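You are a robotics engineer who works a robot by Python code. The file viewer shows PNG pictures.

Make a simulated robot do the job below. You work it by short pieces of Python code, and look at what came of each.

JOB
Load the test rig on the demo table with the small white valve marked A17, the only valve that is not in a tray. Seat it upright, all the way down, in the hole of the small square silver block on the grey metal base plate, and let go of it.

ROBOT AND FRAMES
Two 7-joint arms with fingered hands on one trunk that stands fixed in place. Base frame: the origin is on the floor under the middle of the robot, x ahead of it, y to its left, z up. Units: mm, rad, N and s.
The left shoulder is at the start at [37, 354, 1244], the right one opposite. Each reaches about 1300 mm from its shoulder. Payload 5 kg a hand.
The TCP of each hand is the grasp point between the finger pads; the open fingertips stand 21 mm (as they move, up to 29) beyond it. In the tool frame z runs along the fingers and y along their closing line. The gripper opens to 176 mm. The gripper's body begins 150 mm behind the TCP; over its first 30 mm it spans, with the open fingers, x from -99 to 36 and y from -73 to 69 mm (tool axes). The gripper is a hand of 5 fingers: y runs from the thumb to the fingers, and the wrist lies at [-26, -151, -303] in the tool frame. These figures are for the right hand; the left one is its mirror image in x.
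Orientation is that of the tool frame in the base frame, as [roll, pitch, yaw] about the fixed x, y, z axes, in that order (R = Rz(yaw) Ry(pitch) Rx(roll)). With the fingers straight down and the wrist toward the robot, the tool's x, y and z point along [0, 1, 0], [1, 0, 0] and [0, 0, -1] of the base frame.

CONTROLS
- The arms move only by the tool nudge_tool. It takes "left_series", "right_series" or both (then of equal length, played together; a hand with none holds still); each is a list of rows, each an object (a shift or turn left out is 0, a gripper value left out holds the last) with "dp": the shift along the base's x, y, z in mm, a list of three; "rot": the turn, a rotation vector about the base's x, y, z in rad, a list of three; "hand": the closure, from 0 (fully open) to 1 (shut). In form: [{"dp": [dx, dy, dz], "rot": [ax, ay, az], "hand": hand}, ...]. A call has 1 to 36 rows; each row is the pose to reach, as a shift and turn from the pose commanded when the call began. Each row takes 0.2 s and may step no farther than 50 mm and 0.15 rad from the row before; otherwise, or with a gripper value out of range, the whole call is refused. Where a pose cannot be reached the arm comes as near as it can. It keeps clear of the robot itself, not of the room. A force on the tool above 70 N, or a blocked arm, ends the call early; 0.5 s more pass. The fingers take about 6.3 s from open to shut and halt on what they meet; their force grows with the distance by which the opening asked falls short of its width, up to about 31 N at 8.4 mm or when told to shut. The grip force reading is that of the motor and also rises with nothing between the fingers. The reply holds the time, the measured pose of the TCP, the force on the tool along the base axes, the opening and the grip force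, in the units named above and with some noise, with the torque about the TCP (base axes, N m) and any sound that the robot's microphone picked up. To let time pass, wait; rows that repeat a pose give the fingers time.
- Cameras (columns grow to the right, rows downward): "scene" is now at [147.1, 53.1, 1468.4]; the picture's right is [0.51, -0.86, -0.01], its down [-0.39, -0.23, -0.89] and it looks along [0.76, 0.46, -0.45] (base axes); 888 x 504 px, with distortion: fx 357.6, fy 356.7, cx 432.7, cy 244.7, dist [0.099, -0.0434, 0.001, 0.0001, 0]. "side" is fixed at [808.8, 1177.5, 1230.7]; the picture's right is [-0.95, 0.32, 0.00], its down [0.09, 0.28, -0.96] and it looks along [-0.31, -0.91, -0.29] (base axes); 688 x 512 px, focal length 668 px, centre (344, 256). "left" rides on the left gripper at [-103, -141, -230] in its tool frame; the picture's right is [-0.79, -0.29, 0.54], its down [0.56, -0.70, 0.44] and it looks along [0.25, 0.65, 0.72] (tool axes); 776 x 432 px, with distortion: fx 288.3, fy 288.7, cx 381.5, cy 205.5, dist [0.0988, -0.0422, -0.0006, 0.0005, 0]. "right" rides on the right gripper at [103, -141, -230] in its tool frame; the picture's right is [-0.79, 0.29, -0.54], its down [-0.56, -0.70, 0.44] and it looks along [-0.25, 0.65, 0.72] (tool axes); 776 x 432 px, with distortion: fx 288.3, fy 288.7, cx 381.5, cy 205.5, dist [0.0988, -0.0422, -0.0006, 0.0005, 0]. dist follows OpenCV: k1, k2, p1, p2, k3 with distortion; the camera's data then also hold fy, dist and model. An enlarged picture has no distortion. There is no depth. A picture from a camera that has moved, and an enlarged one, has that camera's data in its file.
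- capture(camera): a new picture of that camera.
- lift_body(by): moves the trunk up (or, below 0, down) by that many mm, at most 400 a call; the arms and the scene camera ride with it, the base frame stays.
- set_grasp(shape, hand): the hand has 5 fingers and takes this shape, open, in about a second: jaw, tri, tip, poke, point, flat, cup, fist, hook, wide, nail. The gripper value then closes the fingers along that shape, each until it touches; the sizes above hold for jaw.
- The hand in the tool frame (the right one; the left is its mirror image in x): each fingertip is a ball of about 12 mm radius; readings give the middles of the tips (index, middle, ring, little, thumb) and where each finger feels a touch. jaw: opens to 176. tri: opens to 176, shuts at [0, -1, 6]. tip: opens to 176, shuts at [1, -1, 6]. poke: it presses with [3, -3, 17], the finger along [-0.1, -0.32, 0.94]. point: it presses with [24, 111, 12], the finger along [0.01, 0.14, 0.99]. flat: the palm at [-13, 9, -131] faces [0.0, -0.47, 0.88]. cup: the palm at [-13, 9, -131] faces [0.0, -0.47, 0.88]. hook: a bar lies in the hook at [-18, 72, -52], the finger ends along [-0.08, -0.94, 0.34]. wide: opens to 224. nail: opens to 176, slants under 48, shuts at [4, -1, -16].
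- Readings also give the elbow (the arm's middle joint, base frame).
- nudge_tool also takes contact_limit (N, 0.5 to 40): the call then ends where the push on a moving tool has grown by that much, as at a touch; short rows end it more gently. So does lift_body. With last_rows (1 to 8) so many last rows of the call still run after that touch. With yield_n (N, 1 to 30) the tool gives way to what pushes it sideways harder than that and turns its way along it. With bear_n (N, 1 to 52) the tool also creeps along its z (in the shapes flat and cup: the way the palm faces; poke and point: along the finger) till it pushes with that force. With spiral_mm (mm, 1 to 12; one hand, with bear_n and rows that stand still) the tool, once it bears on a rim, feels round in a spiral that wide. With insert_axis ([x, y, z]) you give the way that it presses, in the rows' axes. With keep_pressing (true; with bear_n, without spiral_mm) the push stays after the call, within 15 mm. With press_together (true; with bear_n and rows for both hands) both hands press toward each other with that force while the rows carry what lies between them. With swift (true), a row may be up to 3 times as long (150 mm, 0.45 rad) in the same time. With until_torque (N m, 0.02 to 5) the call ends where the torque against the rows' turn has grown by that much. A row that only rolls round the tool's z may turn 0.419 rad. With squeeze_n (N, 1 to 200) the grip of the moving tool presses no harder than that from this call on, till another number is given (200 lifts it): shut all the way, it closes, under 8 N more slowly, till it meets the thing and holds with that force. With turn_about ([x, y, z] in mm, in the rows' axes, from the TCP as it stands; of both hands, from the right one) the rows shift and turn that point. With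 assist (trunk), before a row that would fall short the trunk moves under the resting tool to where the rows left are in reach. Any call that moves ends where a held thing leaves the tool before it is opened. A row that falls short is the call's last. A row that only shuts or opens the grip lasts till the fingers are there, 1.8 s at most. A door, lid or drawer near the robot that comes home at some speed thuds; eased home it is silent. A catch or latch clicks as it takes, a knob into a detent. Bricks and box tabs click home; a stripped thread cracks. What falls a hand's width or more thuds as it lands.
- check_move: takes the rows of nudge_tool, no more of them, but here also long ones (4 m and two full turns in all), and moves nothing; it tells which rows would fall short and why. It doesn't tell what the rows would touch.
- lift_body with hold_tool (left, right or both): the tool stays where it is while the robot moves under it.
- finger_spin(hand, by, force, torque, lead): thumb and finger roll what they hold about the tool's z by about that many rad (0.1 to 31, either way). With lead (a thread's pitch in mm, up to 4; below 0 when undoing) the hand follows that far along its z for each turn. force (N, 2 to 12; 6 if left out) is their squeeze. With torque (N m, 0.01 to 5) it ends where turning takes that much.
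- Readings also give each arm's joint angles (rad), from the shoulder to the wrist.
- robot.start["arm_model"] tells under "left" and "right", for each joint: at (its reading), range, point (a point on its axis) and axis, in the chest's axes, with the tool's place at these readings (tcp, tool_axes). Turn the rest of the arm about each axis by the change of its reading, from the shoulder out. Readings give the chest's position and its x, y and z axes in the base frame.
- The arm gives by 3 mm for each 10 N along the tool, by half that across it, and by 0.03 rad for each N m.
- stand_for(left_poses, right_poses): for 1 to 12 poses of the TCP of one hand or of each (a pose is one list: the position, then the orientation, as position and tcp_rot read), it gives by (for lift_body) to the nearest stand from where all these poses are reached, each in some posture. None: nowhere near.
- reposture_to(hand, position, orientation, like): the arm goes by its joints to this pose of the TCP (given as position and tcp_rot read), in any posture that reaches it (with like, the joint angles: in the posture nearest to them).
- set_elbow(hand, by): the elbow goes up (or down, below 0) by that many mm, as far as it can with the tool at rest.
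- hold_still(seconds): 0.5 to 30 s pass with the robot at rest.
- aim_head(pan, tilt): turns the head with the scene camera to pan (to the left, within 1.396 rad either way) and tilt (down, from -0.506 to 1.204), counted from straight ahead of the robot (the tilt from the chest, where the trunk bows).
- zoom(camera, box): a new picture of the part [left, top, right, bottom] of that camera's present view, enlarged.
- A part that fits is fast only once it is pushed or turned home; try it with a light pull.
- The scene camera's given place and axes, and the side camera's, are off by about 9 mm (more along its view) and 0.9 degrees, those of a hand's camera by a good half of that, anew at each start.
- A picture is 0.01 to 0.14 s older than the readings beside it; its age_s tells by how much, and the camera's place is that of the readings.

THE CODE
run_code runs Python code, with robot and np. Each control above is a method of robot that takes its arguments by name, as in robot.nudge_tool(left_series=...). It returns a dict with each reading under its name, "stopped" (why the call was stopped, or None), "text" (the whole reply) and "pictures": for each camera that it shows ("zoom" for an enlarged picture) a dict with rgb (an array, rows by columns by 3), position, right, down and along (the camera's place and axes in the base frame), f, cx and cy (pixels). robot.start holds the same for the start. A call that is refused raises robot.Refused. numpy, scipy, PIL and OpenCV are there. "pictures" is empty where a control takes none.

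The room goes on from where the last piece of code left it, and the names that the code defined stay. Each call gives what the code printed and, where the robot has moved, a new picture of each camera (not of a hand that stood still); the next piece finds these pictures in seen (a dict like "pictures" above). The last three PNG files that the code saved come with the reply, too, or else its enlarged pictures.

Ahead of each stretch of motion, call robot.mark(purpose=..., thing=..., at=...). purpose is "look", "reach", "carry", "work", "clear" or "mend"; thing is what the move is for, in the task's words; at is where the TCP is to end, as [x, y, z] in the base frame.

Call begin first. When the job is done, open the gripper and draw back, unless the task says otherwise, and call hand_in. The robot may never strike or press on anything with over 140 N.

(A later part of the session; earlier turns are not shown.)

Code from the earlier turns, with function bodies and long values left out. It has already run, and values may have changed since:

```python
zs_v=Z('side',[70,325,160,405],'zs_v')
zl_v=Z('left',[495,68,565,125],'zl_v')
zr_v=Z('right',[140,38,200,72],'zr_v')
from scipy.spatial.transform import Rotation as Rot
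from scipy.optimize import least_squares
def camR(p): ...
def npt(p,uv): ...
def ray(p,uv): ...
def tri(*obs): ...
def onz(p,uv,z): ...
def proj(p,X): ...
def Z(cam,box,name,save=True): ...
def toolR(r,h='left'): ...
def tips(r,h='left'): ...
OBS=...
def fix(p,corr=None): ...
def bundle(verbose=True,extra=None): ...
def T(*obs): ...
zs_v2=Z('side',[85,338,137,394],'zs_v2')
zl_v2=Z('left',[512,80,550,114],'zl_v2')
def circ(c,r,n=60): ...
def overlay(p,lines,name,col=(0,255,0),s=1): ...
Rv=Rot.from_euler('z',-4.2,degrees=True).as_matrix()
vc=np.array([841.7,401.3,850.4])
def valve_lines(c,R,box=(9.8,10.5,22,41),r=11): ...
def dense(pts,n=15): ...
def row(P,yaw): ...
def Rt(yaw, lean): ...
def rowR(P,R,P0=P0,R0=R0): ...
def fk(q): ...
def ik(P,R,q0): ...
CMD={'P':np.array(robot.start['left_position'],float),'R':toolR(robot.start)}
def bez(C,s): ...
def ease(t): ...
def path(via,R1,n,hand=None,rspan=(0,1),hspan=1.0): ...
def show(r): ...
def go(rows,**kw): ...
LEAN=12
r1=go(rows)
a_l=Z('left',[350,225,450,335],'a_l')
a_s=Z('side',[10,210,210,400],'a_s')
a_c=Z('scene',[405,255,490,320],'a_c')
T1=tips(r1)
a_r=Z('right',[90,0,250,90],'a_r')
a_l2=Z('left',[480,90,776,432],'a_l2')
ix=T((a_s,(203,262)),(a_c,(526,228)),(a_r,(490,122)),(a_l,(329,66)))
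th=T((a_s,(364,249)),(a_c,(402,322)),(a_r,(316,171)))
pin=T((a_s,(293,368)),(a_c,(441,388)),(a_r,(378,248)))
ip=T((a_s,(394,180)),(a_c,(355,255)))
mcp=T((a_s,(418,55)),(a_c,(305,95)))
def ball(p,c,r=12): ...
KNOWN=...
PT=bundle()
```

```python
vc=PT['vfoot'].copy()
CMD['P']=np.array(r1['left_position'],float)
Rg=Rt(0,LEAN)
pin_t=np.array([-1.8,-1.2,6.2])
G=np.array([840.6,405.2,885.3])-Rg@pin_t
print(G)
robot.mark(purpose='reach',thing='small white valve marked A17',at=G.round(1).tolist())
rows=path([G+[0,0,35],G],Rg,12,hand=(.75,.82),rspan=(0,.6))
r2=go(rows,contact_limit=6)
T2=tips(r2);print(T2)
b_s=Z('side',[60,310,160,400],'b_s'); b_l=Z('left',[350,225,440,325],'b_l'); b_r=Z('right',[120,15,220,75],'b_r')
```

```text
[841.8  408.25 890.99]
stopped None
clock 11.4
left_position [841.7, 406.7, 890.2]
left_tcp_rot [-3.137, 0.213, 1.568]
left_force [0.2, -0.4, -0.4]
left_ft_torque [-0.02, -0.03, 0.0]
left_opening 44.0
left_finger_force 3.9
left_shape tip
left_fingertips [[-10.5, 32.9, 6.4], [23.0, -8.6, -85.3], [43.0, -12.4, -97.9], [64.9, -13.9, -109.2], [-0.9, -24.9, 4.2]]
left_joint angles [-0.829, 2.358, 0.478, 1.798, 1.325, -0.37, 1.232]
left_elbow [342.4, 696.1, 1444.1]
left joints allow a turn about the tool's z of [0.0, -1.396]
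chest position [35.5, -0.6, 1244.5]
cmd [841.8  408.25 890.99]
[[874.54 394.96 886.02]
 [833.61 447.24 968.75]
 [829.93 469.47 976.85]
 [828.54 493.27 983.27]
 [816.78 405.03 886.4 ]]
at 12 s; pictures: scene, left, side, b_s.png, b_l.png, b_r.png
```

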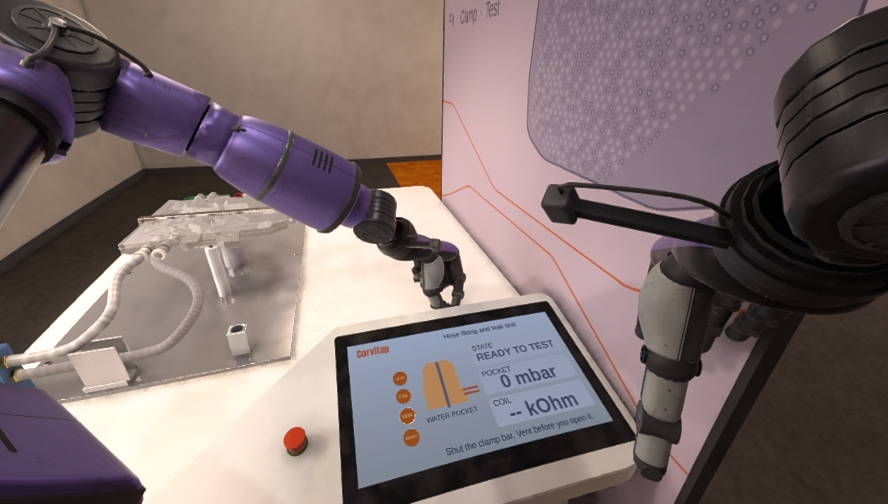

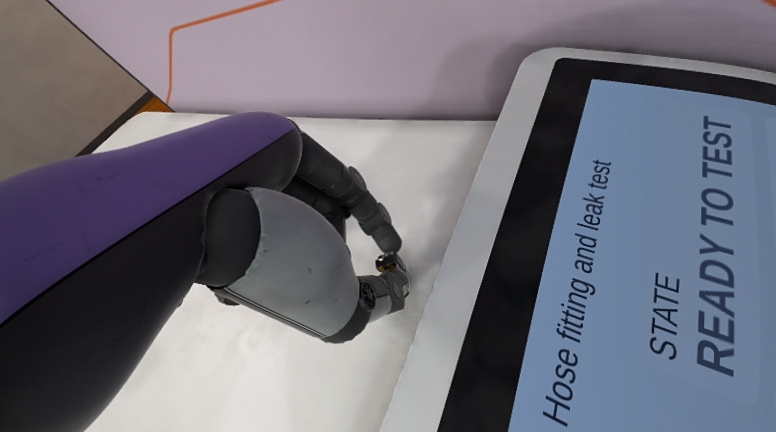

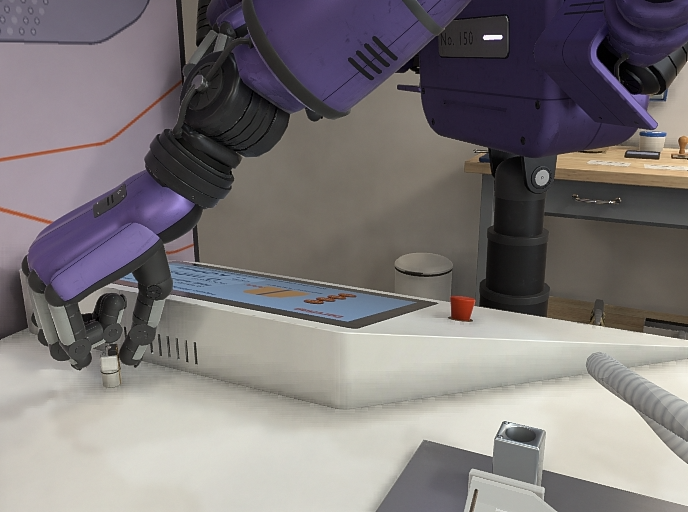

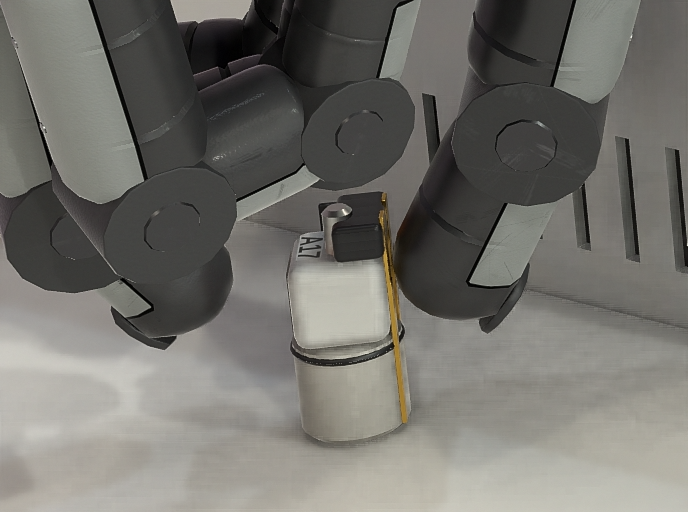

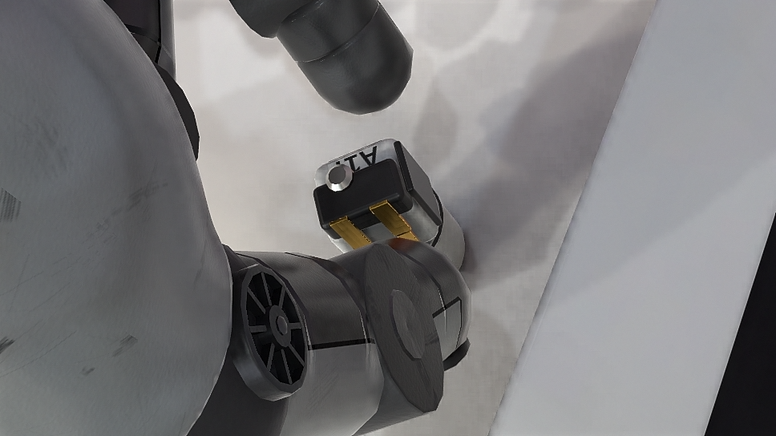

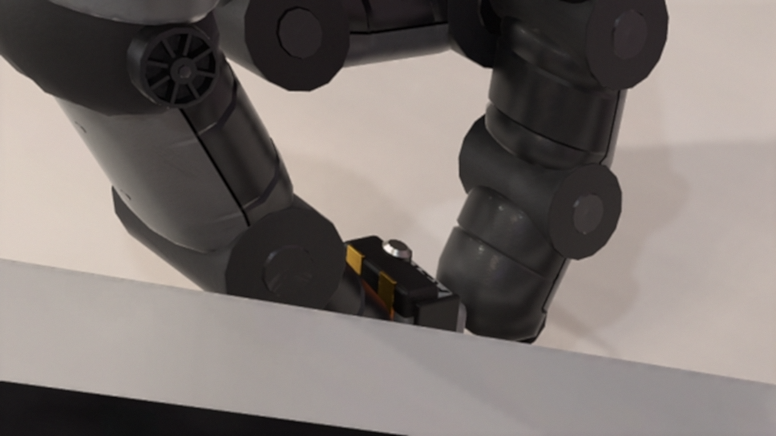

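```python
print(r2['text']); print(r1['text'])
b_r2=Z('right',[110,0,250,75],'b_r2'); b_c=Z('scene',[415,260,480,315],'b_c'); b_l2=Z('left',[280,120,430,290],'b_l2')
```

```text
clock: 11.4
left_position: [841.7, 406.7, 890.2]
left_tcp_rot: [-3.137, 0.213, 1.568]
left_force: [0.2, -0.4, -0.4]
left_ft_torque: [-0.02, -0.03, 0.0]
left_opening: 44.0
left_finger_force: 3.9
left_shape: tip
left_fingertips: [[-10.5, 32.9, 6.4], [23.0, -8.6, -85.3], [43.0, -12.4, -97.9], [64.9, -13.9, -109.2], [-0.9, -24.9, 4.2]]
left_joint angles: [-0.829, 2.358, 0.478, 1.798, 1.325, -0.37, 1.232]
left_elbow: [342.4, 696.1, 1444.1]
right_position: [561.4, -1.1, 1127.9]
right_tcp_rot: [3.141, 0.0, 1.57]
right_force: [0.4, 0.5, -0.1]
right_ft_torque: [0.0, 0.0, -0.01]
right_opening: 175.6
right_finger_force: 0.0
right_shape: jaw
right_fingertips: [[10.7, 100.6, 6.0], [-18.2, 99.8, 7.3], [-47.3, 100.6, 0.7], [-74.9, 98.0, -32.1], [0.3, -100.1, 3.1]]
right_joint angles: [1.721, 0.255, -1.189, 2.159, 1.183, -2.035, 1.703]
right_elbow: [527.3, -448.3, 1296.7]
left joints allow a turn about the tool's z of: [0.0, -1.396]
trunk travel left (down, up): [-403.0, 398.0]
chest position: [35.5, -0.6, 1244.5]
chest axes: [[0.9965, 0.0, -0.0832], [0.0, 1.0, -0.0001], [0.0832, 0.0001, 0.9965]]
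head pan, tilt: [0.538, 0.459]
clock: 7.9
left_position: [840.1, 401.7, 957.1]
left_tcp_rot: [-3.141, 0.206, 1.497]
left_force: [-0.9, 0.7, 0.3]
left_ft_torque: [-0.05, -0.04, 0.02]
left_opening: 47.9
left_finger_force: 0.2
left_shape: tip
left_fingertips: [[-4.5, 33.4, 7.0], [18.5, -5.8, -81.9], [43.1, -11.5, -96.0], [62.9, -14.2, -108.2], [0.1, -35.9, 5.5]]
left_joint angles: [-0.745, 2.332, 0.517, 1.794, 1.606, -0.431, 0.908]
left_elbow: [321.9, 702.0, 1468.1]
right_position: [561.2, -1.1, 1128.0]
right_tcp_rot: [3.141, 0.0, 1.57]
right_force: [-0.4, 0.9, 0.2]
right_ft_torque: [0.0, 0.0, -0.04]
right_opening: 175.6
right_finger_force: 0.1
right_shape: jaw
right_fingertips: [[10.7, 100.6, 6.0], [-18.2, 99.8, 7.3], [-47.3, 100.6, 0.7], [-74.9, 98.0, -32.1], [0.3, -100.1, 3.1]]
right_joint angles: [1.721, 0.255, -1.189, 2.159, 1.183, -2.035, 1.703]
right_elbow: [527.3, -448.3, 1296.7]
left joints allow a turn about the tool's z of: [1.222, -1.571]
trunk travel left (down, up): [-403.0, 398.0]
chest position: [35.3, -0.6, 1244.5]
chest axes: [[0.9965, 0.0, -0.083], [0.0, 1.0, -0.0001], [0.083, 0.0001, 0.9965]]
head pan, tilt: [0.538, 0.459]
at 12 s; pictures: b_r2.png, b_c.png, b_l2.png
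```

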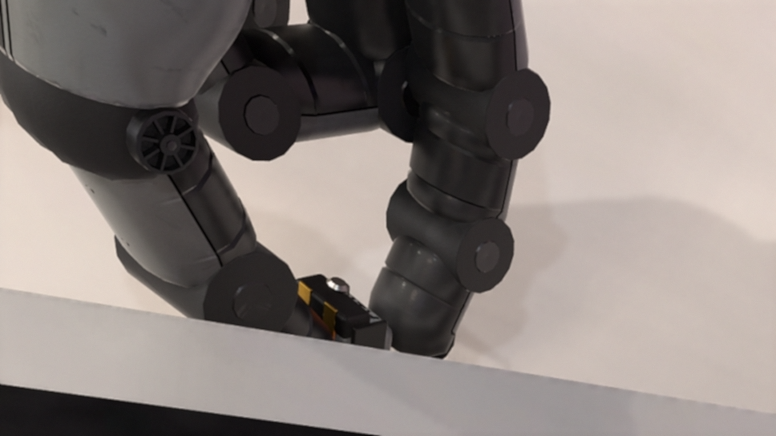

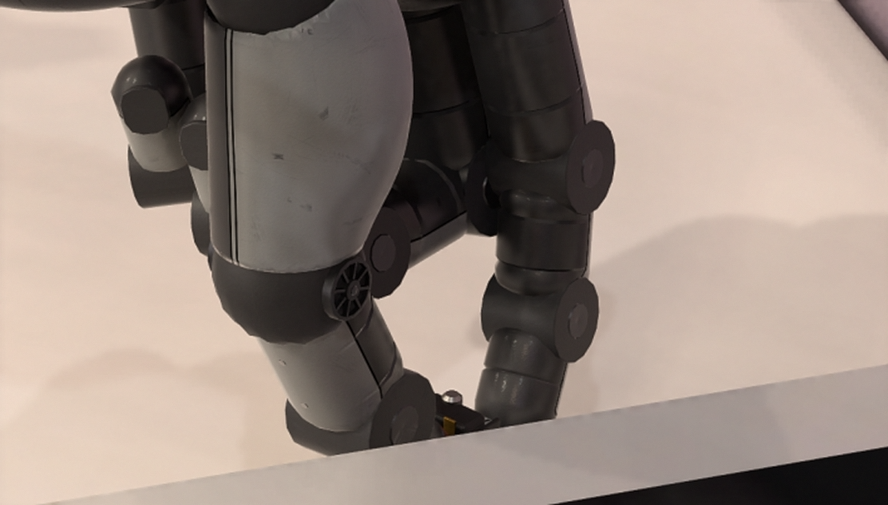

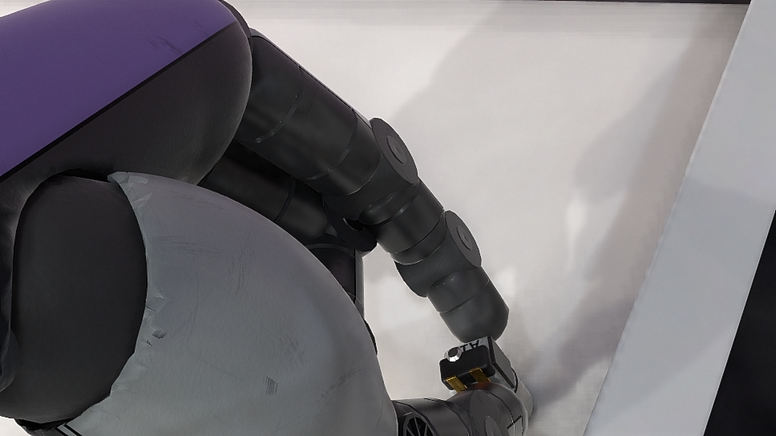

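```python
nv=Rv[:,0]; bc=np.array([840.6,405.2,885.6])
Rg=Rt(6.3,LEAN)
G=bc-25.5*nv-Rg@np.array([-0.9,-21,4.4])
CMD['P']=np.array(r2['left_position'],float)
print(G)
robot.mark(purpose='reach',thing='small white valve marked A17',at=G.round(1).tolist())
rows=path([G],Rg,5)
rows[-2]['hand']=.85; rows[-1]['hand']=.85
r3=go(rows,squeeze_n=12)
T3=tips(r3);print(T3,(T3[[0,4]]-bc)@Rv)
c_s=Z('side',[60,310,160,400],'c_s'); c_l=Z('left',[350,225,440,325],'c_l')
```

```text
[835.84 411.16 889.72]
stopped None
clock 13.3
left_position [835.7, 411.4, 891.1]
left_tcp_rot [3.14, 0.211, 1.674]
left_force [0.0, -0.5, 3.0]
left_ft_torque [-0.02, 0.0, 0.0]
left_opening 27.9
left_finger_force 11.2
left_shape tip
left_fingertips [[-1.7, 26.1, 5.2], [14.9, -4.4, -103.1], [43.7, -8.1, -114.2], [64.9, -8.5, -124.4], [0.1, -15.3, 2.4]]
left_touch [[-1.7, 16.5, 4.3], None, None, None, [-0.5, -3.9, 3.0]]
left_joint angles [-0.834, 2.33, 0.515, 1.848, 1.15, -0.476, 1.466]
left_elbow [335.6, 703.3, 1438.1]
left joints allow a turn about the tool's z of [0.175, -1.396]
chest position [35.1, -0.7, 1244.5]
cmd [835.84 411.16 889.72]
[[861.95 411.36 886.41]
 [827.43 446.9  988.79]
 [820.6  476.84 993.6 ]
 [817.83 499.54 999.14]
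 [820.53 409.42 888.71]] [[ 20.84   7.71   0.81]
 [-20.33   2.73   3.11]]
at 13 s; pictures: scene, left, side, c_s.png, c_l.png
```

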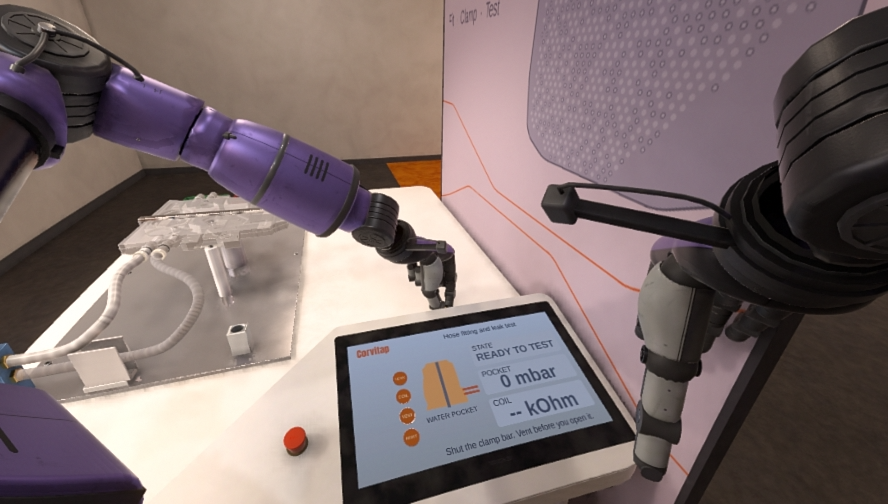

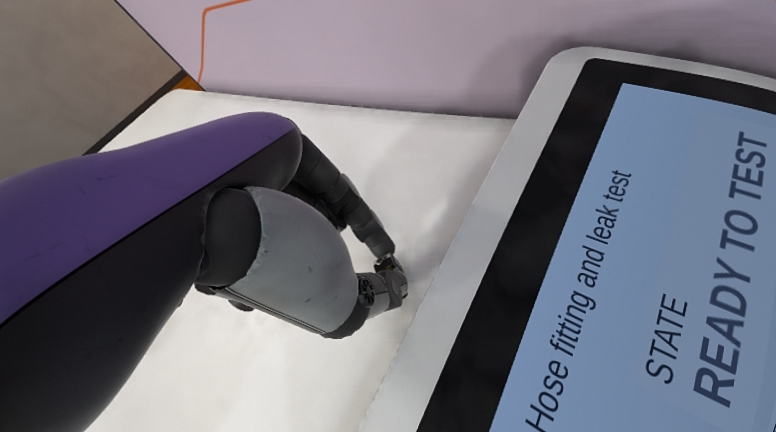

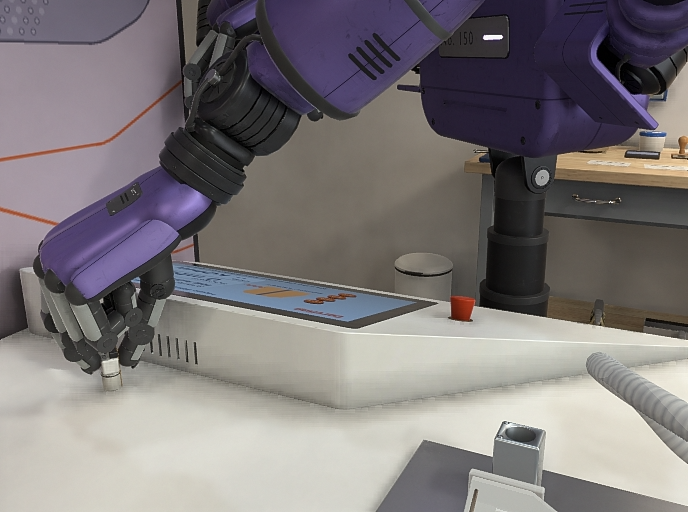

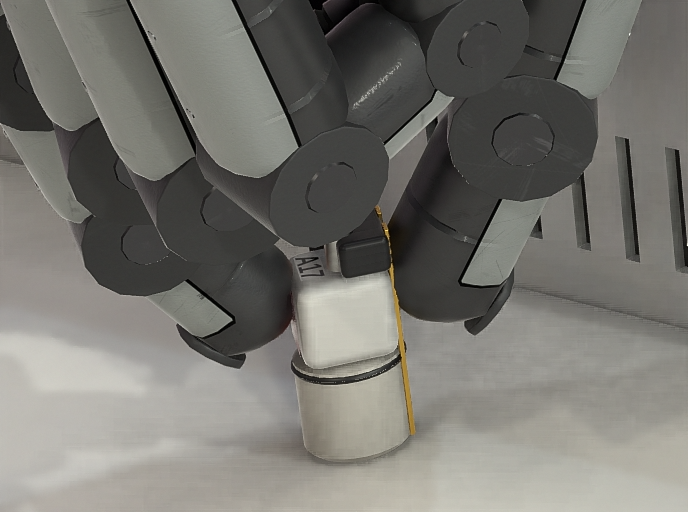

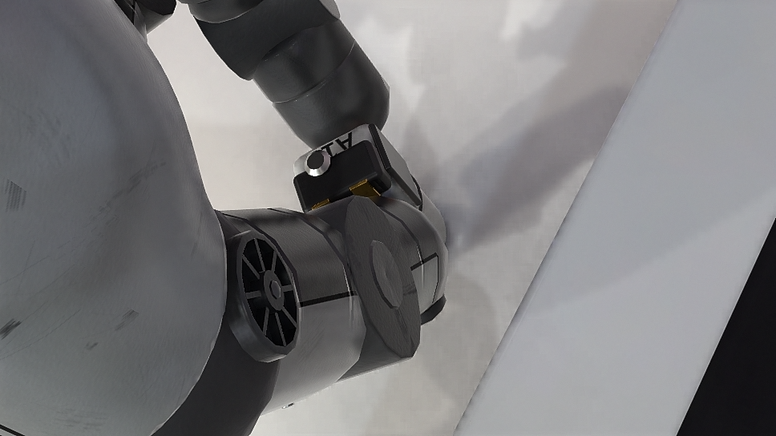

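```python
VM={k:Rv.T@(PT[k]-vc) for k in('pin','s1top','s2top','s1bot','s2bot')}; print(VM)
d_s=Z('side',[85,340,141,396],'d_s'); d_l=Z('left',[365,240,425,290],'d_l'); d_r=Z('right',[135,30,205,72],'d_r')
```

```text
{'pin': array([-1.31,  1.6 , 49.39]), 's1top': array([-10.27,   4.19,  48.48]), 's2top': array([-10.25,  -4.73,  48.48]), 's1bot': array([-10.03,   4.24,   0.35]), 's2bot': array([-10.08,  -4.96,   0.63])}
at 13 s; pictures: d_s.png, d_l.png, d_r.png
```

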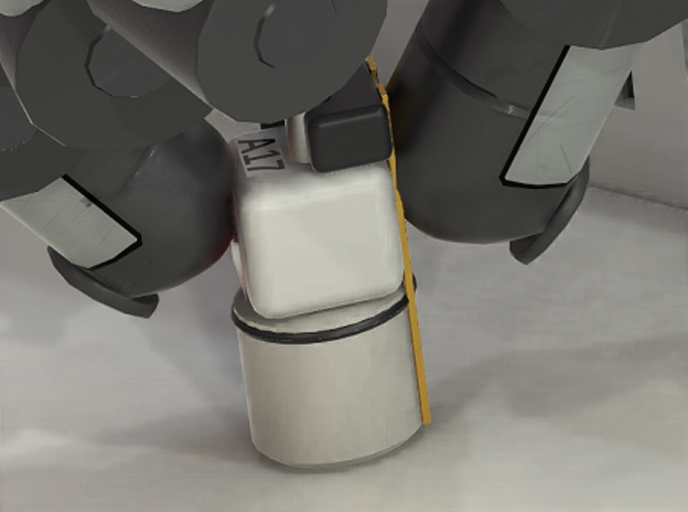

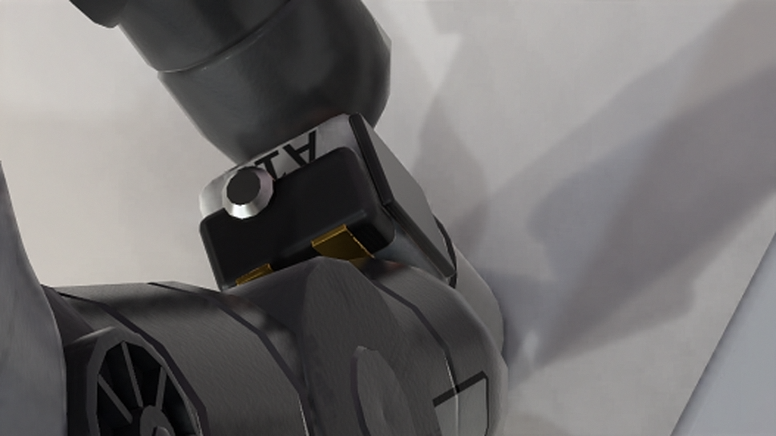

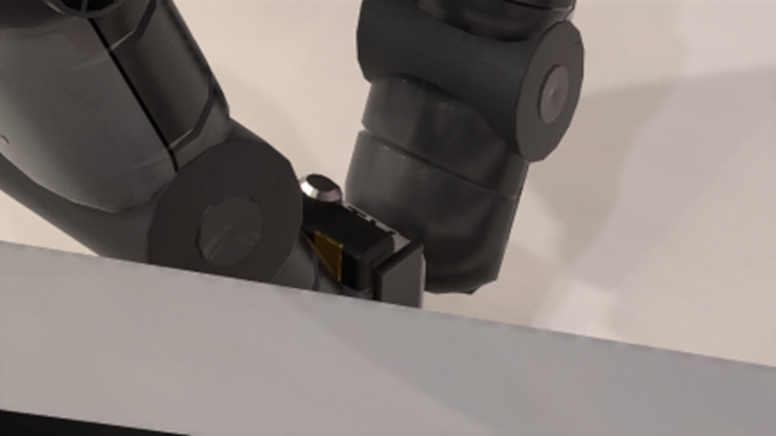

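```python
def fitvalve(pts,rings,c0,R0v):
    FP={}
    def F(p):
        if id(p) not in FP: FP[id(p)]=fix(p)
        return FP[id(p)]
    def res(x):
        R=Rot.from_rotvec(x[3:]).as_matrix()@R0v; c=x[:3]; r=[]
        for p,uv,k in pts:
            X=c+R@(VM[k] if isinstance(k,str) else np.array(k)); s=np.linalg.norm(X-F(p)['position'])/p['f']
            r+=list((proj(F(p),X)[0]-uv)*s)
        for p,uvs,z,rad in rings:
            Q=proj(F(p),circ([0,0,z],rad,720)@R.T+c); s=np.linalg.norm(c-F(p)['position'])/p['f']
            for uv in uvs:
                d=np.linalg.norm(Q-uv,axis=1); i=min(d.argmin(),718); t=Q[i+1]-Q[i]; t/=np.linalg.norm(t)
                e=np.array(uv)-Q[i]; r.append((t[0]*e[1]-t[1]*e[0])*s)
        return np.array(r)
    s=least_squares(res,np.r_[c0,0,0,0],x_scale=[1,1,1,.03,.03,.03],diff_step=None)
    R=Rot.from_rotvec(s.x[3:]).as_matrix()@R0v
    print('foot',s.x[:3],'axis tilt deg',np.degrees(R[:2,2]),'yaw',np.degrees(np.arctan2(R[1,0],R[0,0])),'\nres',s.fun)
    return s.x[:3],R
c3,R3=fitvalve([(d_l,(244,186),'pin'),(d_r,(320,183),'pin'),(d_l,(253,272),'s1top'),(d_l,(328,234),'s2top'),(d_r,(328,239),'s2top'),(d_s,(382,90),'s1top'),(d_s,(370,60),'s2top'),(d_s,(426,422),'s1bot')],
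 [(d_s,[(235,318),(260,332),(300,338),(350,328),(395,307),(414,283)],18.4,11.3)],vc+[0,5,0],Rv)
for p,n in((d_l,'o1'),(d_s,'o2'),(d_r,'o3')): overlay(p,valve_lines(c3,R3),n)
tc=np.array(r3['left_position'])+np.array([r3['left_touch'][0],r3['left_touch'][4]])@toolR(r3).T
print('touch in valve frame',(tc-c3)@R3,'tips',(T3[[0,4]]-c3)@R3)
```

```text
foot [841.02 412.15 852.54] axis tilt deg [-0.21  0.73] yaw 8.579132418552764 
res [-1.12 -0.61 -0.12  1.68 -1.18 -0.75 -1.25 -1.01 -0.02  0.98  0.74 -1.04  0.71 -0.59 -0.46 -0.5  -0.3  -0.38 -0.07 -0.4  -0.52 -0.06]
touch in valve frame [[11.05 -3.73 34.67]
 [-9.26 -1.36 35.73]] tips [[ 20.63  -4.35  33.78]
 [-20.61  -0.12  36.21]]
at 13 s; pictures: o1.png, o2.png, o3.png
```

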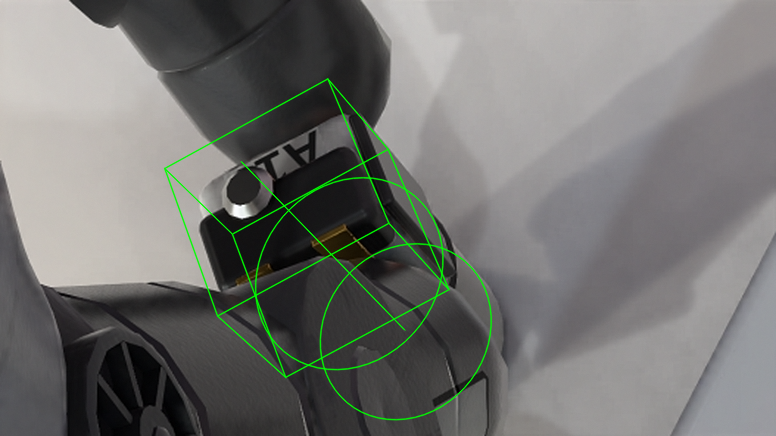

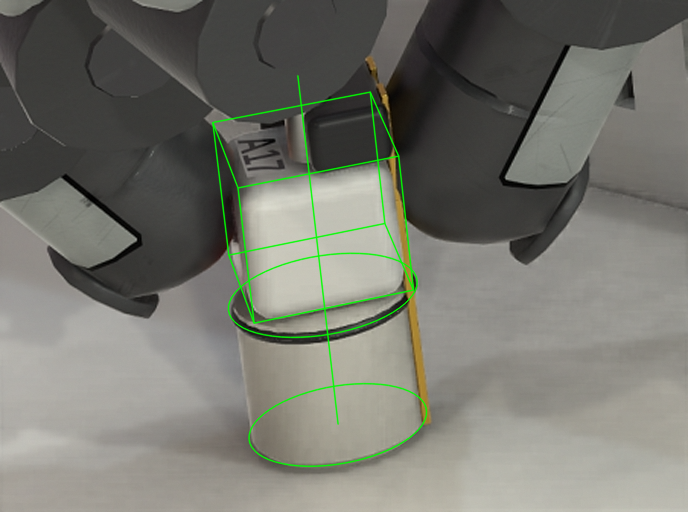

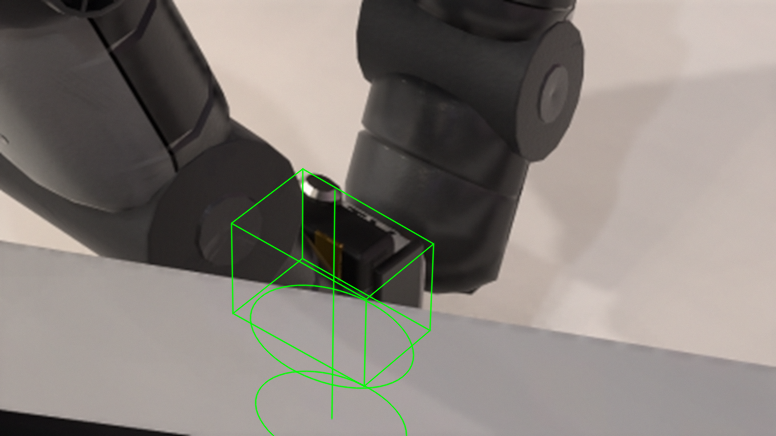

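```python
Rm=toolR(r3); Pm=np.array(r3['left_position'])
foot_t=Rm.T@(c3-Pm); Rv_t=Rm.T@R3; print('foot in tool',foot_t)
hose=dense([(390,812,939),(411,796,955),(437,792,973),(458,797,990),(478,807,1004),(490,828,1012),(498,855,1015),(503,887,1016),(508,933,1011)],8)+[0,0,1]
thumb=dense([(0,-15,2,12),(2,-35,-29,17),(-2,-55,-87,20),(0,-62,-130,27),(0,-65,-180,30)],8)
thumb_open=thumb+np.outer(np.clip((thumb[:,2]+180)/180,0,1),[0,-15,0,0])
index=dense([(-2,26,5,11),(-4,40,-18,16),(-6,55,-55,17),(-10,55,-115,22)],8)
cur=np.concatenate([dense([(x,55,-115,16),(x,15,z,17),(x,-20,z-30,16),(x,-6,-105,12)],8) for x,z in((17,-48),(45,-55),(70,-65))])
palm=dense([(-15,40,-135,25),(-15,-60,-190,28),(75,-60,-190,28),(75,40,-135,25)],8)
hole=PT['hole']
def clear(P,R,B): 
    X=P+B[:,:3]@R.T
    return (np.linalg.norm(X[:,None]-hose[None],axis=2)-B[:,3:]-10).min()
for yaw in (40,20,0,-80,-90,-100,-110,-120):
    R=Rt(yaw,LEAN); P=hole+[0,0,-16.5]-R@foot_t
    print(yaw,P,[round(min(clear(P+[0,0,dz],R,B) for dz in(0,10,20,30,45)),1) for B in(thumb,thumb_open,index,cur,palm)])
for yaw in (-90,-100,-110):
    R=Rt(yaw,LEAN); Hh=hole+[0,0,14]-R@foot_t
    rows=path([CMD['P']+[0,0,150],CMD['P']+[-20,60,130],Hh+[110,-90,50],Hh+[10,-10,50],Hh],R,32,rspan=(.15,.85))
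    print(yaw,robot.check_move(left_series=rows+[{'dp':(np.array(rows[-1]['dp'])+[0,0,-33]).tolist(),'rot':rows[-1]['rot']}])['text'])
```

```text
foot in tool [ 8.27  5.31 37.67]
40 [504.73 754.03 944.44] [np.float64(33.8), np.float64(39.2), np.float64(32.0), np.float64(-24.6), np.float64(28.4)]
20 [503.73 755.58 944.44] [np.float64(17.4), np.float64(19.7), np.float64(47.6), np.float64(-23.7), np.float64(16.2)]
0 [503.33 757.38 944.44] [np.float64(0.7), np.float64(0.0), np.float64(54.5), np.float64(-23.2), np.float64(24.9)]
-80 [507.46 762.82 944.44] [np.float64(-2.8), np.float64(-7.5), np.float64(57.2), np.float64(34.4), np.float64(75.9)]
-90 [508.38 762.95 944.44] [np.float64(6.6), np.float64(3.6), np.float64(55.1), np.float64(41.3), np.float64(78.3)]
-100 [509.3  762.91 944.44] [np.float64(16.5), np.float64(13.7), np.float64(52.5), np.float64(47.8), np.float64(80.7)]
-110 [510.21 762.72 944.44] [np.float64(24.9), np.float64(22.7), np.float64(49.5), np.float64(53.0), np.float64(81.0)]
-120 [511.07 762.37 944.44] [np.float64(30.2), np.float64(30.9), np.float64(46.2), np.float64(56.5), np.float64(80.4)]
-90 every row is in reach
left fingertips at the last pose, as now bent (base frame): [[505.0, 739.0, 937.0], [544.0, 769.0, 1039.0], [575.0, 773.0, 1044.0], [597.0, 774.0, 1049.0], [507.0, 781.0, 939.0]]
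-100 every row is in reach
left fingertips at the last pose, as now bent (base frame): [[501.0, 740.0, 937.0], [545.0, 762.0, 1039.0], [576.0, 761.0, 1044.0], [599.0, 758.0, 1049.0], [511.0, 781.0, 939.0]]
-110 every row is in reach
left fingertips at the last pose, as now bent (base frame): [[498.0, 741.0, 937.0], [545.0, 756.0, 1039.0], [575.0, 749.0, 1044.0], [597.0, 742.0, 1049.0], [515.0, 780.0, 939.0]]
at 13 s; pictures: scene, side
```

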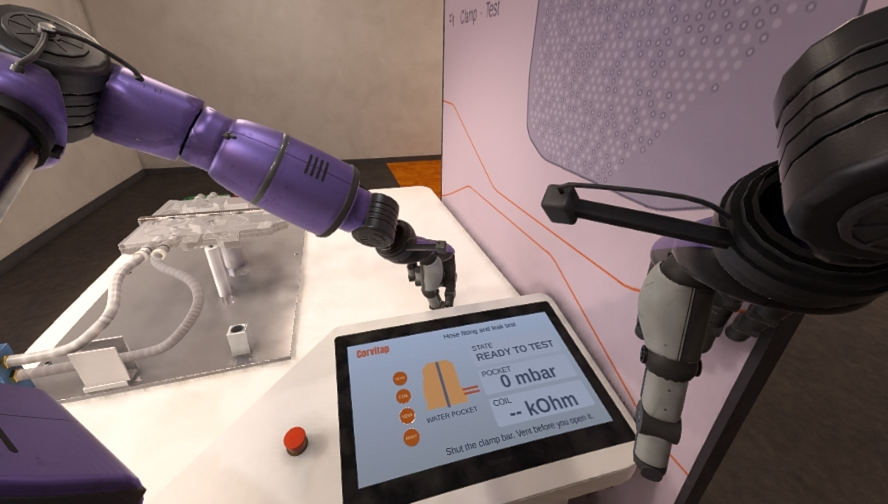

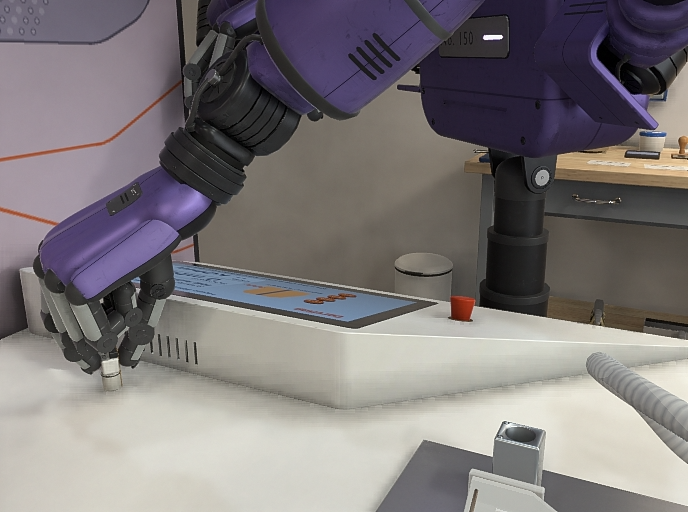

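```python
Rp=Rt(-105,LEAN); Hh=hole+[0,0,12]-Rp@foot_t
rows=path([CMD['P']+[0,0,130],CMD['P']+[-10,70,130],Hh+[120,-90,45],Hh+[12,-12,45],Hh],Rp,32,hand=(1,1),rspan=(.15,.85))
cl=[]
for d in rows:
    P=CMD['P']+d['dp']; R=Rot.from_rotvec(d['rot']).as_matrix()@CMD['R']
    B=np.r_[thumb,index,cur,palm,[[*foot_t,12]]]; X=P+B[:,:3]@R.T
    con=np.maximum((X[:,0]+X[:,1]-1160)/1.414,X[:,2]-947)-B[:,3]
    cl.append((clear(P,R,B),con.min()))
print(np.min(cl,0)); assert np.min(cl)>8
robot.mark(purpose='carry',thing='small white valve marked A17',at=Hh.round(1).tolist())
r4=go([{'dp':[0,0,0],'hand':1.0}]+rows,squeeze_n=12)
e_s=Z('side',[465,365,575,465],'e_s'); e_c=Z('scene',[205,293,265,343],'e_c'); e_l=Z('left',[355,235,445,315],'e_l')
```

```text
[21.32 10.09]
stopped None
clock 20.4
left_position [509.8, 764.3, 971.1]
left_tcp_rot [-3.139, 0.211, -0.259]
left_force [0.0, -0.8, -0.5]
left_ft_torque [0.04, 0.0, 0.0]
left_opening 27.4
left_finger_force 12.0
left_shape tip
left_fingertips [[-2.2, 24.7, 4.3], [14.9, -4.4, -103.1], [43.7, -8.1, -114.2], [64.9, -8.5, -124.4], [3.7, -16.2, 2.1]]
left_touch [[-1.5, 15.2, 4.8], None, None, None, [1.6, -3.8, 4.4]]
left_joint angles [-0.771, 1.803, 0.709, 1.382, 2.323, -1.806, -1.765]
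left_elbow [156.0, 834.5, 1316.7]
left joints allow a turn about the tool's z of [1.222, -4.887]
chest position [34.2, -0.8, 1244.7]
cmd [509.76 762.83 972.94]
at 20 s; pictures: scene, left, side, e_s.png, e_c.png, e_l.png
```

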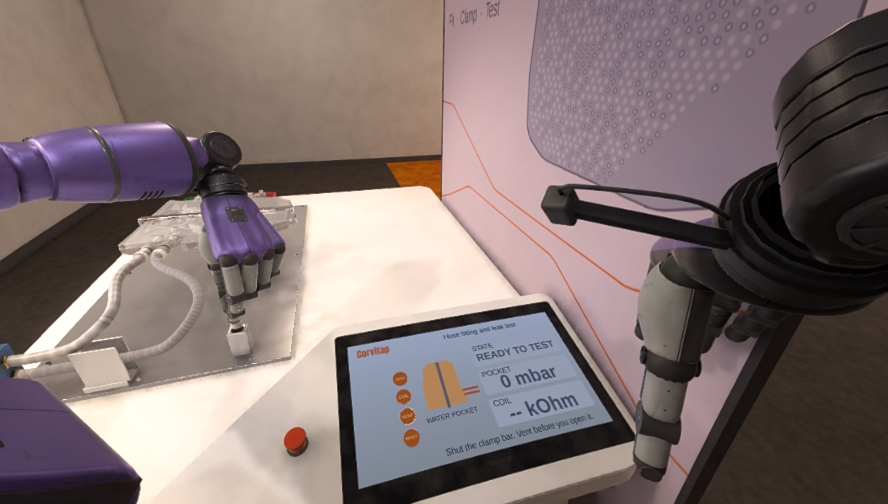

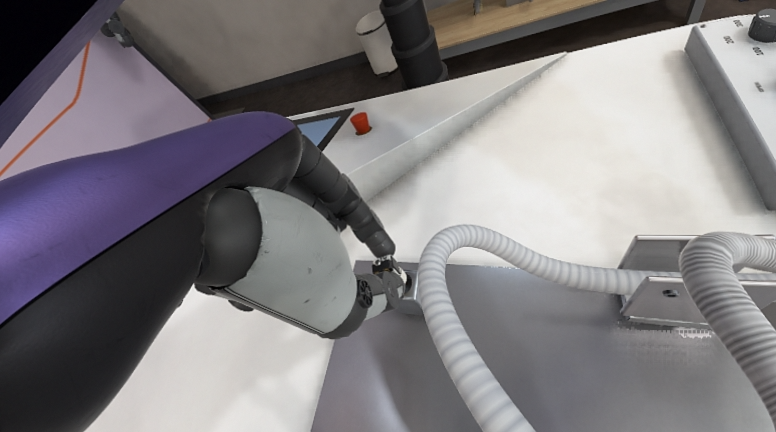

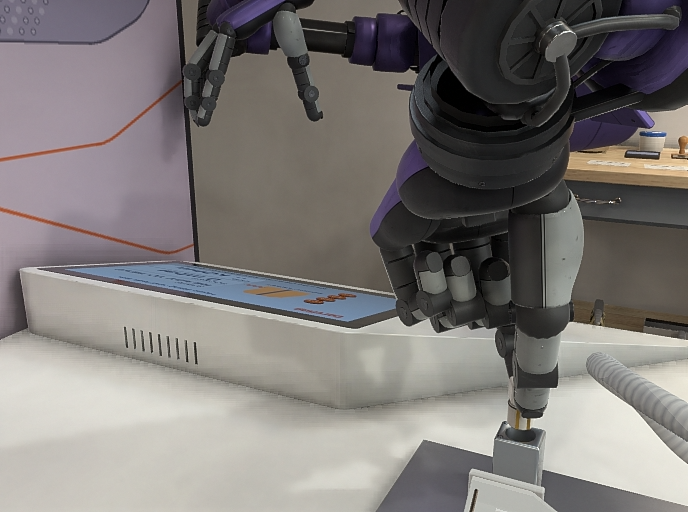

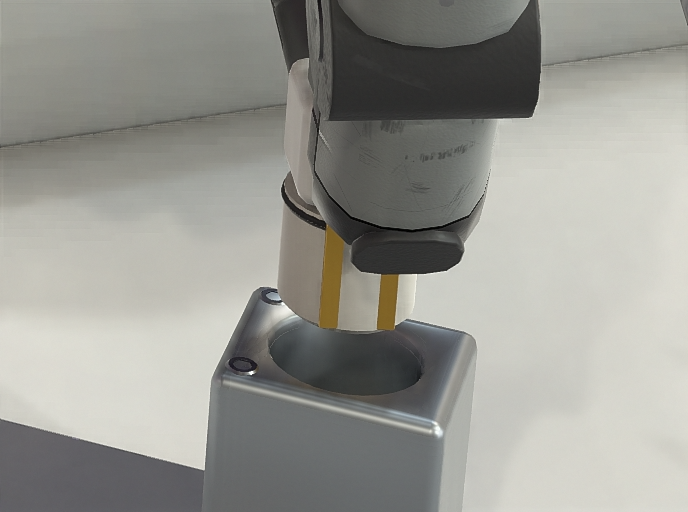

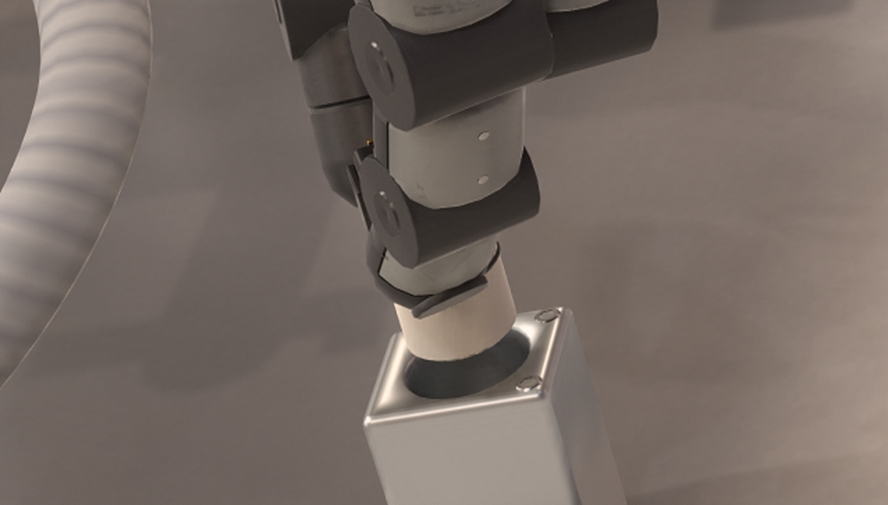

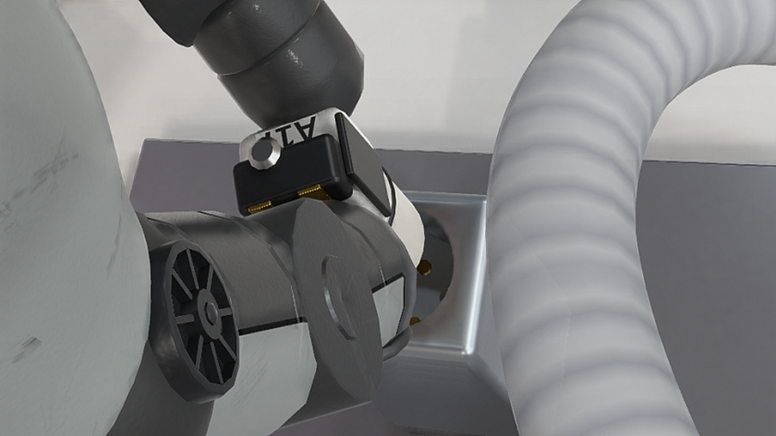

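```python
def align(p,pairs):
    e=np.array([np.array(uv)-proj(fix(p),PT[k] if isinstance(k,str) else k)[0] for k,uv in pairs]); print(p['cam'],'offsets px',e.tolist())
    q=dict(p); q['cx']=p['cx']+e[:,0].mean(); q['cy']=p['cy']+e[:,1].mean(); return q
es=align(e_s,[('hole',(346,358)),('scB',(243,364)),('scA',(275,295))])
ec=align(e_c,[('scA',(529,383)),('scB',(547,315))])
Rm=toolR(r4);Pm=np.array(r4['left_position'])
c4,R4=fitvalve([(e_l,(262,149),'pin'),(e_l,(259,204),'s1top'),(e_l,(309,188),'s2top'),(es,(328,327),'s1bot'),(es,(385,329),'s2bot')],
 [(es,[(284,190),(290,207),(305,219),(320,225)],18.4,11.3),(es,[(279,290),(290,311),(305,321),(355,331),(408,317)],0.4,11),
  (ec,[(411,349),(425,358),(445,361),(470,357),(495,344),(512,327)],0.3,11),(ec,[(499,248),(493,264),(484,274)],18.4,11.3),(e_l,[(421,222),(425,245),(421,263)],0.3,11)],Pm+Rm@foot_t,Rm@Rv_t)
print('predicted',Pm+Rm@foot_t,'hole',hole)
HL=[circ(hole,12.7),circ(hole-[0,0,16.5],12.7)]
for p,n in((e_l,'o1'),(es,'o2'),(ec,'o3')): overlay(p,valve_lines(c4,R4)+HL[:1],n)
tc=Pm+np.array([r4['left_touch'][0],r4['left_touch'][4]])@Rm.T
print('touch in valve frame',(tc-c4)@R4,'tips',(tips(r4)[[0,4]]-c4)@R4)
```

```text
side offsets px [[-0.6957367952267077, 4.964766998155028], [0.15619952613224086, -0.18602972430574027], [0.2563148629249099, -1.1534303249719642]]
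scene offsets px [[0.6121343832944603, 1.1589425540897764], [0.4086679536990232, 0.524992779343961]]
foot [508.36 756.01 931.95] axis tilt deg [2.27 3.03] yaw -115.5919606784513 
res [ 0.24 -0.73 -0.16 -0.64 -0.31 -0.38  0.01  0.7   0.22  0.6  -0.02 -0.55 -0.9  -1.24 -0.1  -0.03 -0.15 -0.79 -0.53 -1.1  -0.45  0.3   0.71  0.38  0.06  0.22
  0.66  1.07 -0.47  1.38  2.48]
predicted [508.65 759.21 932.52] hole [508.64 757.64 922.37]
touch in valve frame [[ 9.52 -2.33 34.16]
 [-9.7  -2.82 35.19]] tips [[ 18.98  -1.13  34.17]
 [-22.21  -2.67  37.85]]
at 20 s; pictures: o1.png, o2.png, o3.png
```

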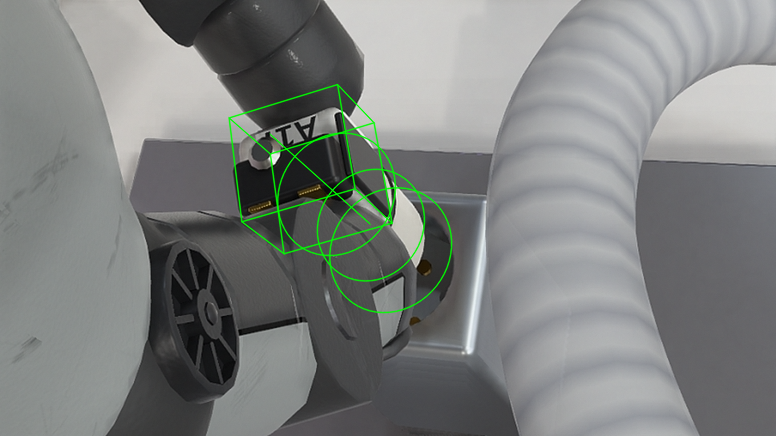

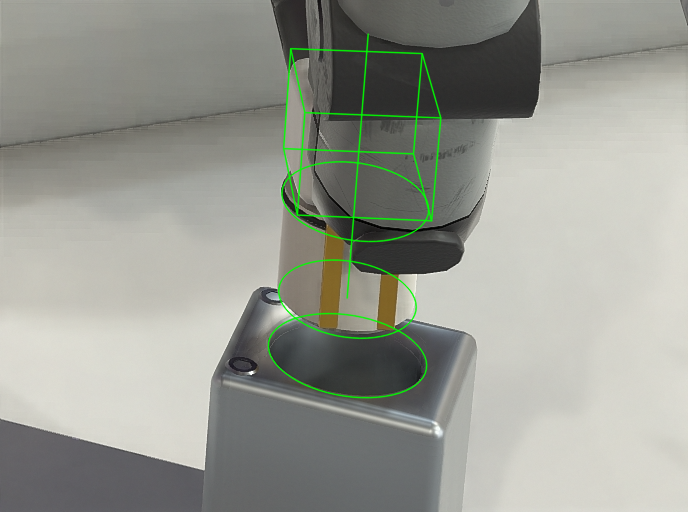

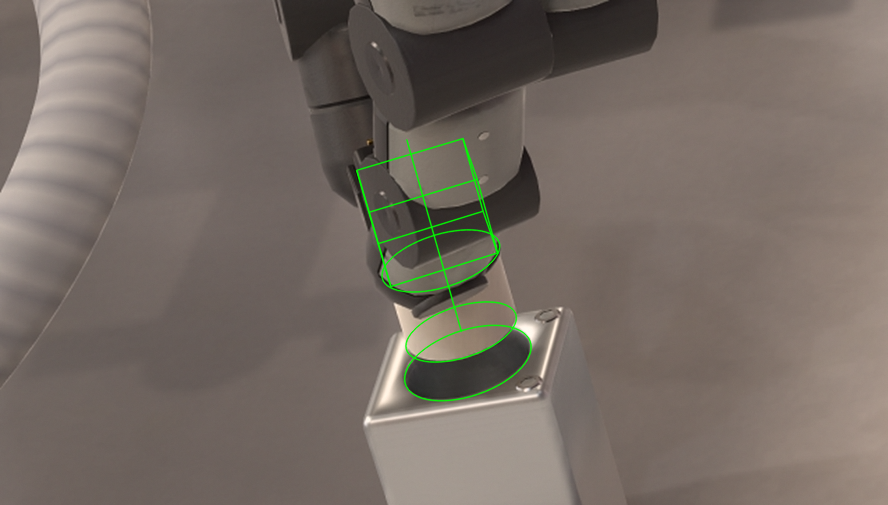

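```python
# ring heights from the first picture, where the valve stood on the table
def ringres(p,uvs,c,R,z,rad):
    Q=proj(fix(p),circ([0,0,z],rad,1440)@R.T+c); out=[]
    for uv in uvs:
        i=min(np.linalg.norm(Q-uv,axis=1).argmin(),1438); t=Q[i+1]-Q[i]; t/=np.linalg.norm(t); e=np.array(uv)-Q[i]; out.append(t[0]*e[1]-t[1]*e[0])
    return np.array(out)
so=least_squares(lambda x:ringres(zs_v2,[(250,303),(270,321),(310,328),(355,322),(395,307),(429,280)],vc,Rv,*x),[18.4,11.3]); print(so.x,so.fun)
sb=least_squares(lambda x:ringres(zs_v2,[(268,435),(290,449),(330,454),(375,448),(410,436),(440,413)],vc,Rv,*x),[.5,11]); print(sb.x,sb.fun)
rim=[(430,213),(446,232),(454,260),(449,288),(435,308),(420,320)]
def sh(p,x): q=dict(p);q['cx']=p['cx']+x[0];q['cy']=p['cy']+x[1];return q
sl=least_squares(lambda x:ringres(sh(e_l,x),rim,hole,np.eye(3),0,12.6),[0.,0.]); print(sl.x,sl.fun)
el=sh(e_l,sl.x); es=align(e_s,[('scB',(243,364)),('scA',(275,295))])
c4,R4=fitvalve([(el,(262,149),'pin'),(el,(259,204),'s1top'),(el,(309,188),'s2top'),(es,(328,327),'s1bot'),(es,(385,329),'s2bot')],
 [(es,[(284,190),(290,207),(305,219),(320,225)],*so.x),(es,[(279,290),(290,311),(305,321),(355,331),(408,317)],*sb.x),
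  (ec,[(411,349),(425,358),(445,361),(470,357),(495,344),(512,327)],*sb.x),(ec,[(499,248),(493,264),(484,274)],*so.x),(el,[(421,222),(425,245),(421,263)],*sb.x)],c4,R4)
for p,n in((el,'o1'),(es,'o2'),(ec,'o3')): overlay(p,valve_lines(c4,R4)+HL[:1],n)
```

```text
[19.13 11.09] [-1.33 -0.66  1.    0.19 -1.3   1.99]
[ 0.81 11.01] [-1.15 -1.2  -0.41  0.06  0.8   1.97]
[ 3.69 17.7 ] [ 0.87 -0.83 -0.35  0.58  0.07  0.04]
side offsets px [[0.15619952613224086, -0.18602972430574027], [0.2563148629249099, -1.1534303249719642]]
foot [508.99 756.29 931.5 ] axis tilt deg [ 0.61 -0.4 ] yaw -114.0609229962158 
res [ 0.34  0.09 -0.06 -0.1  -0.29 -0.07 -0.02  0.52  0.15  0.26 -0.42  0.05  0.28  0.23 -0.5  -0.01  0.15 -0.11 -0.05 -0.46 -0.24  0.17  0.37 -0.01 -0.3  -0.17
  0.03  0.33 -0.33  0.06  0.28]
at 20 s; pictures: o1.png, o2.png, o3.png
```

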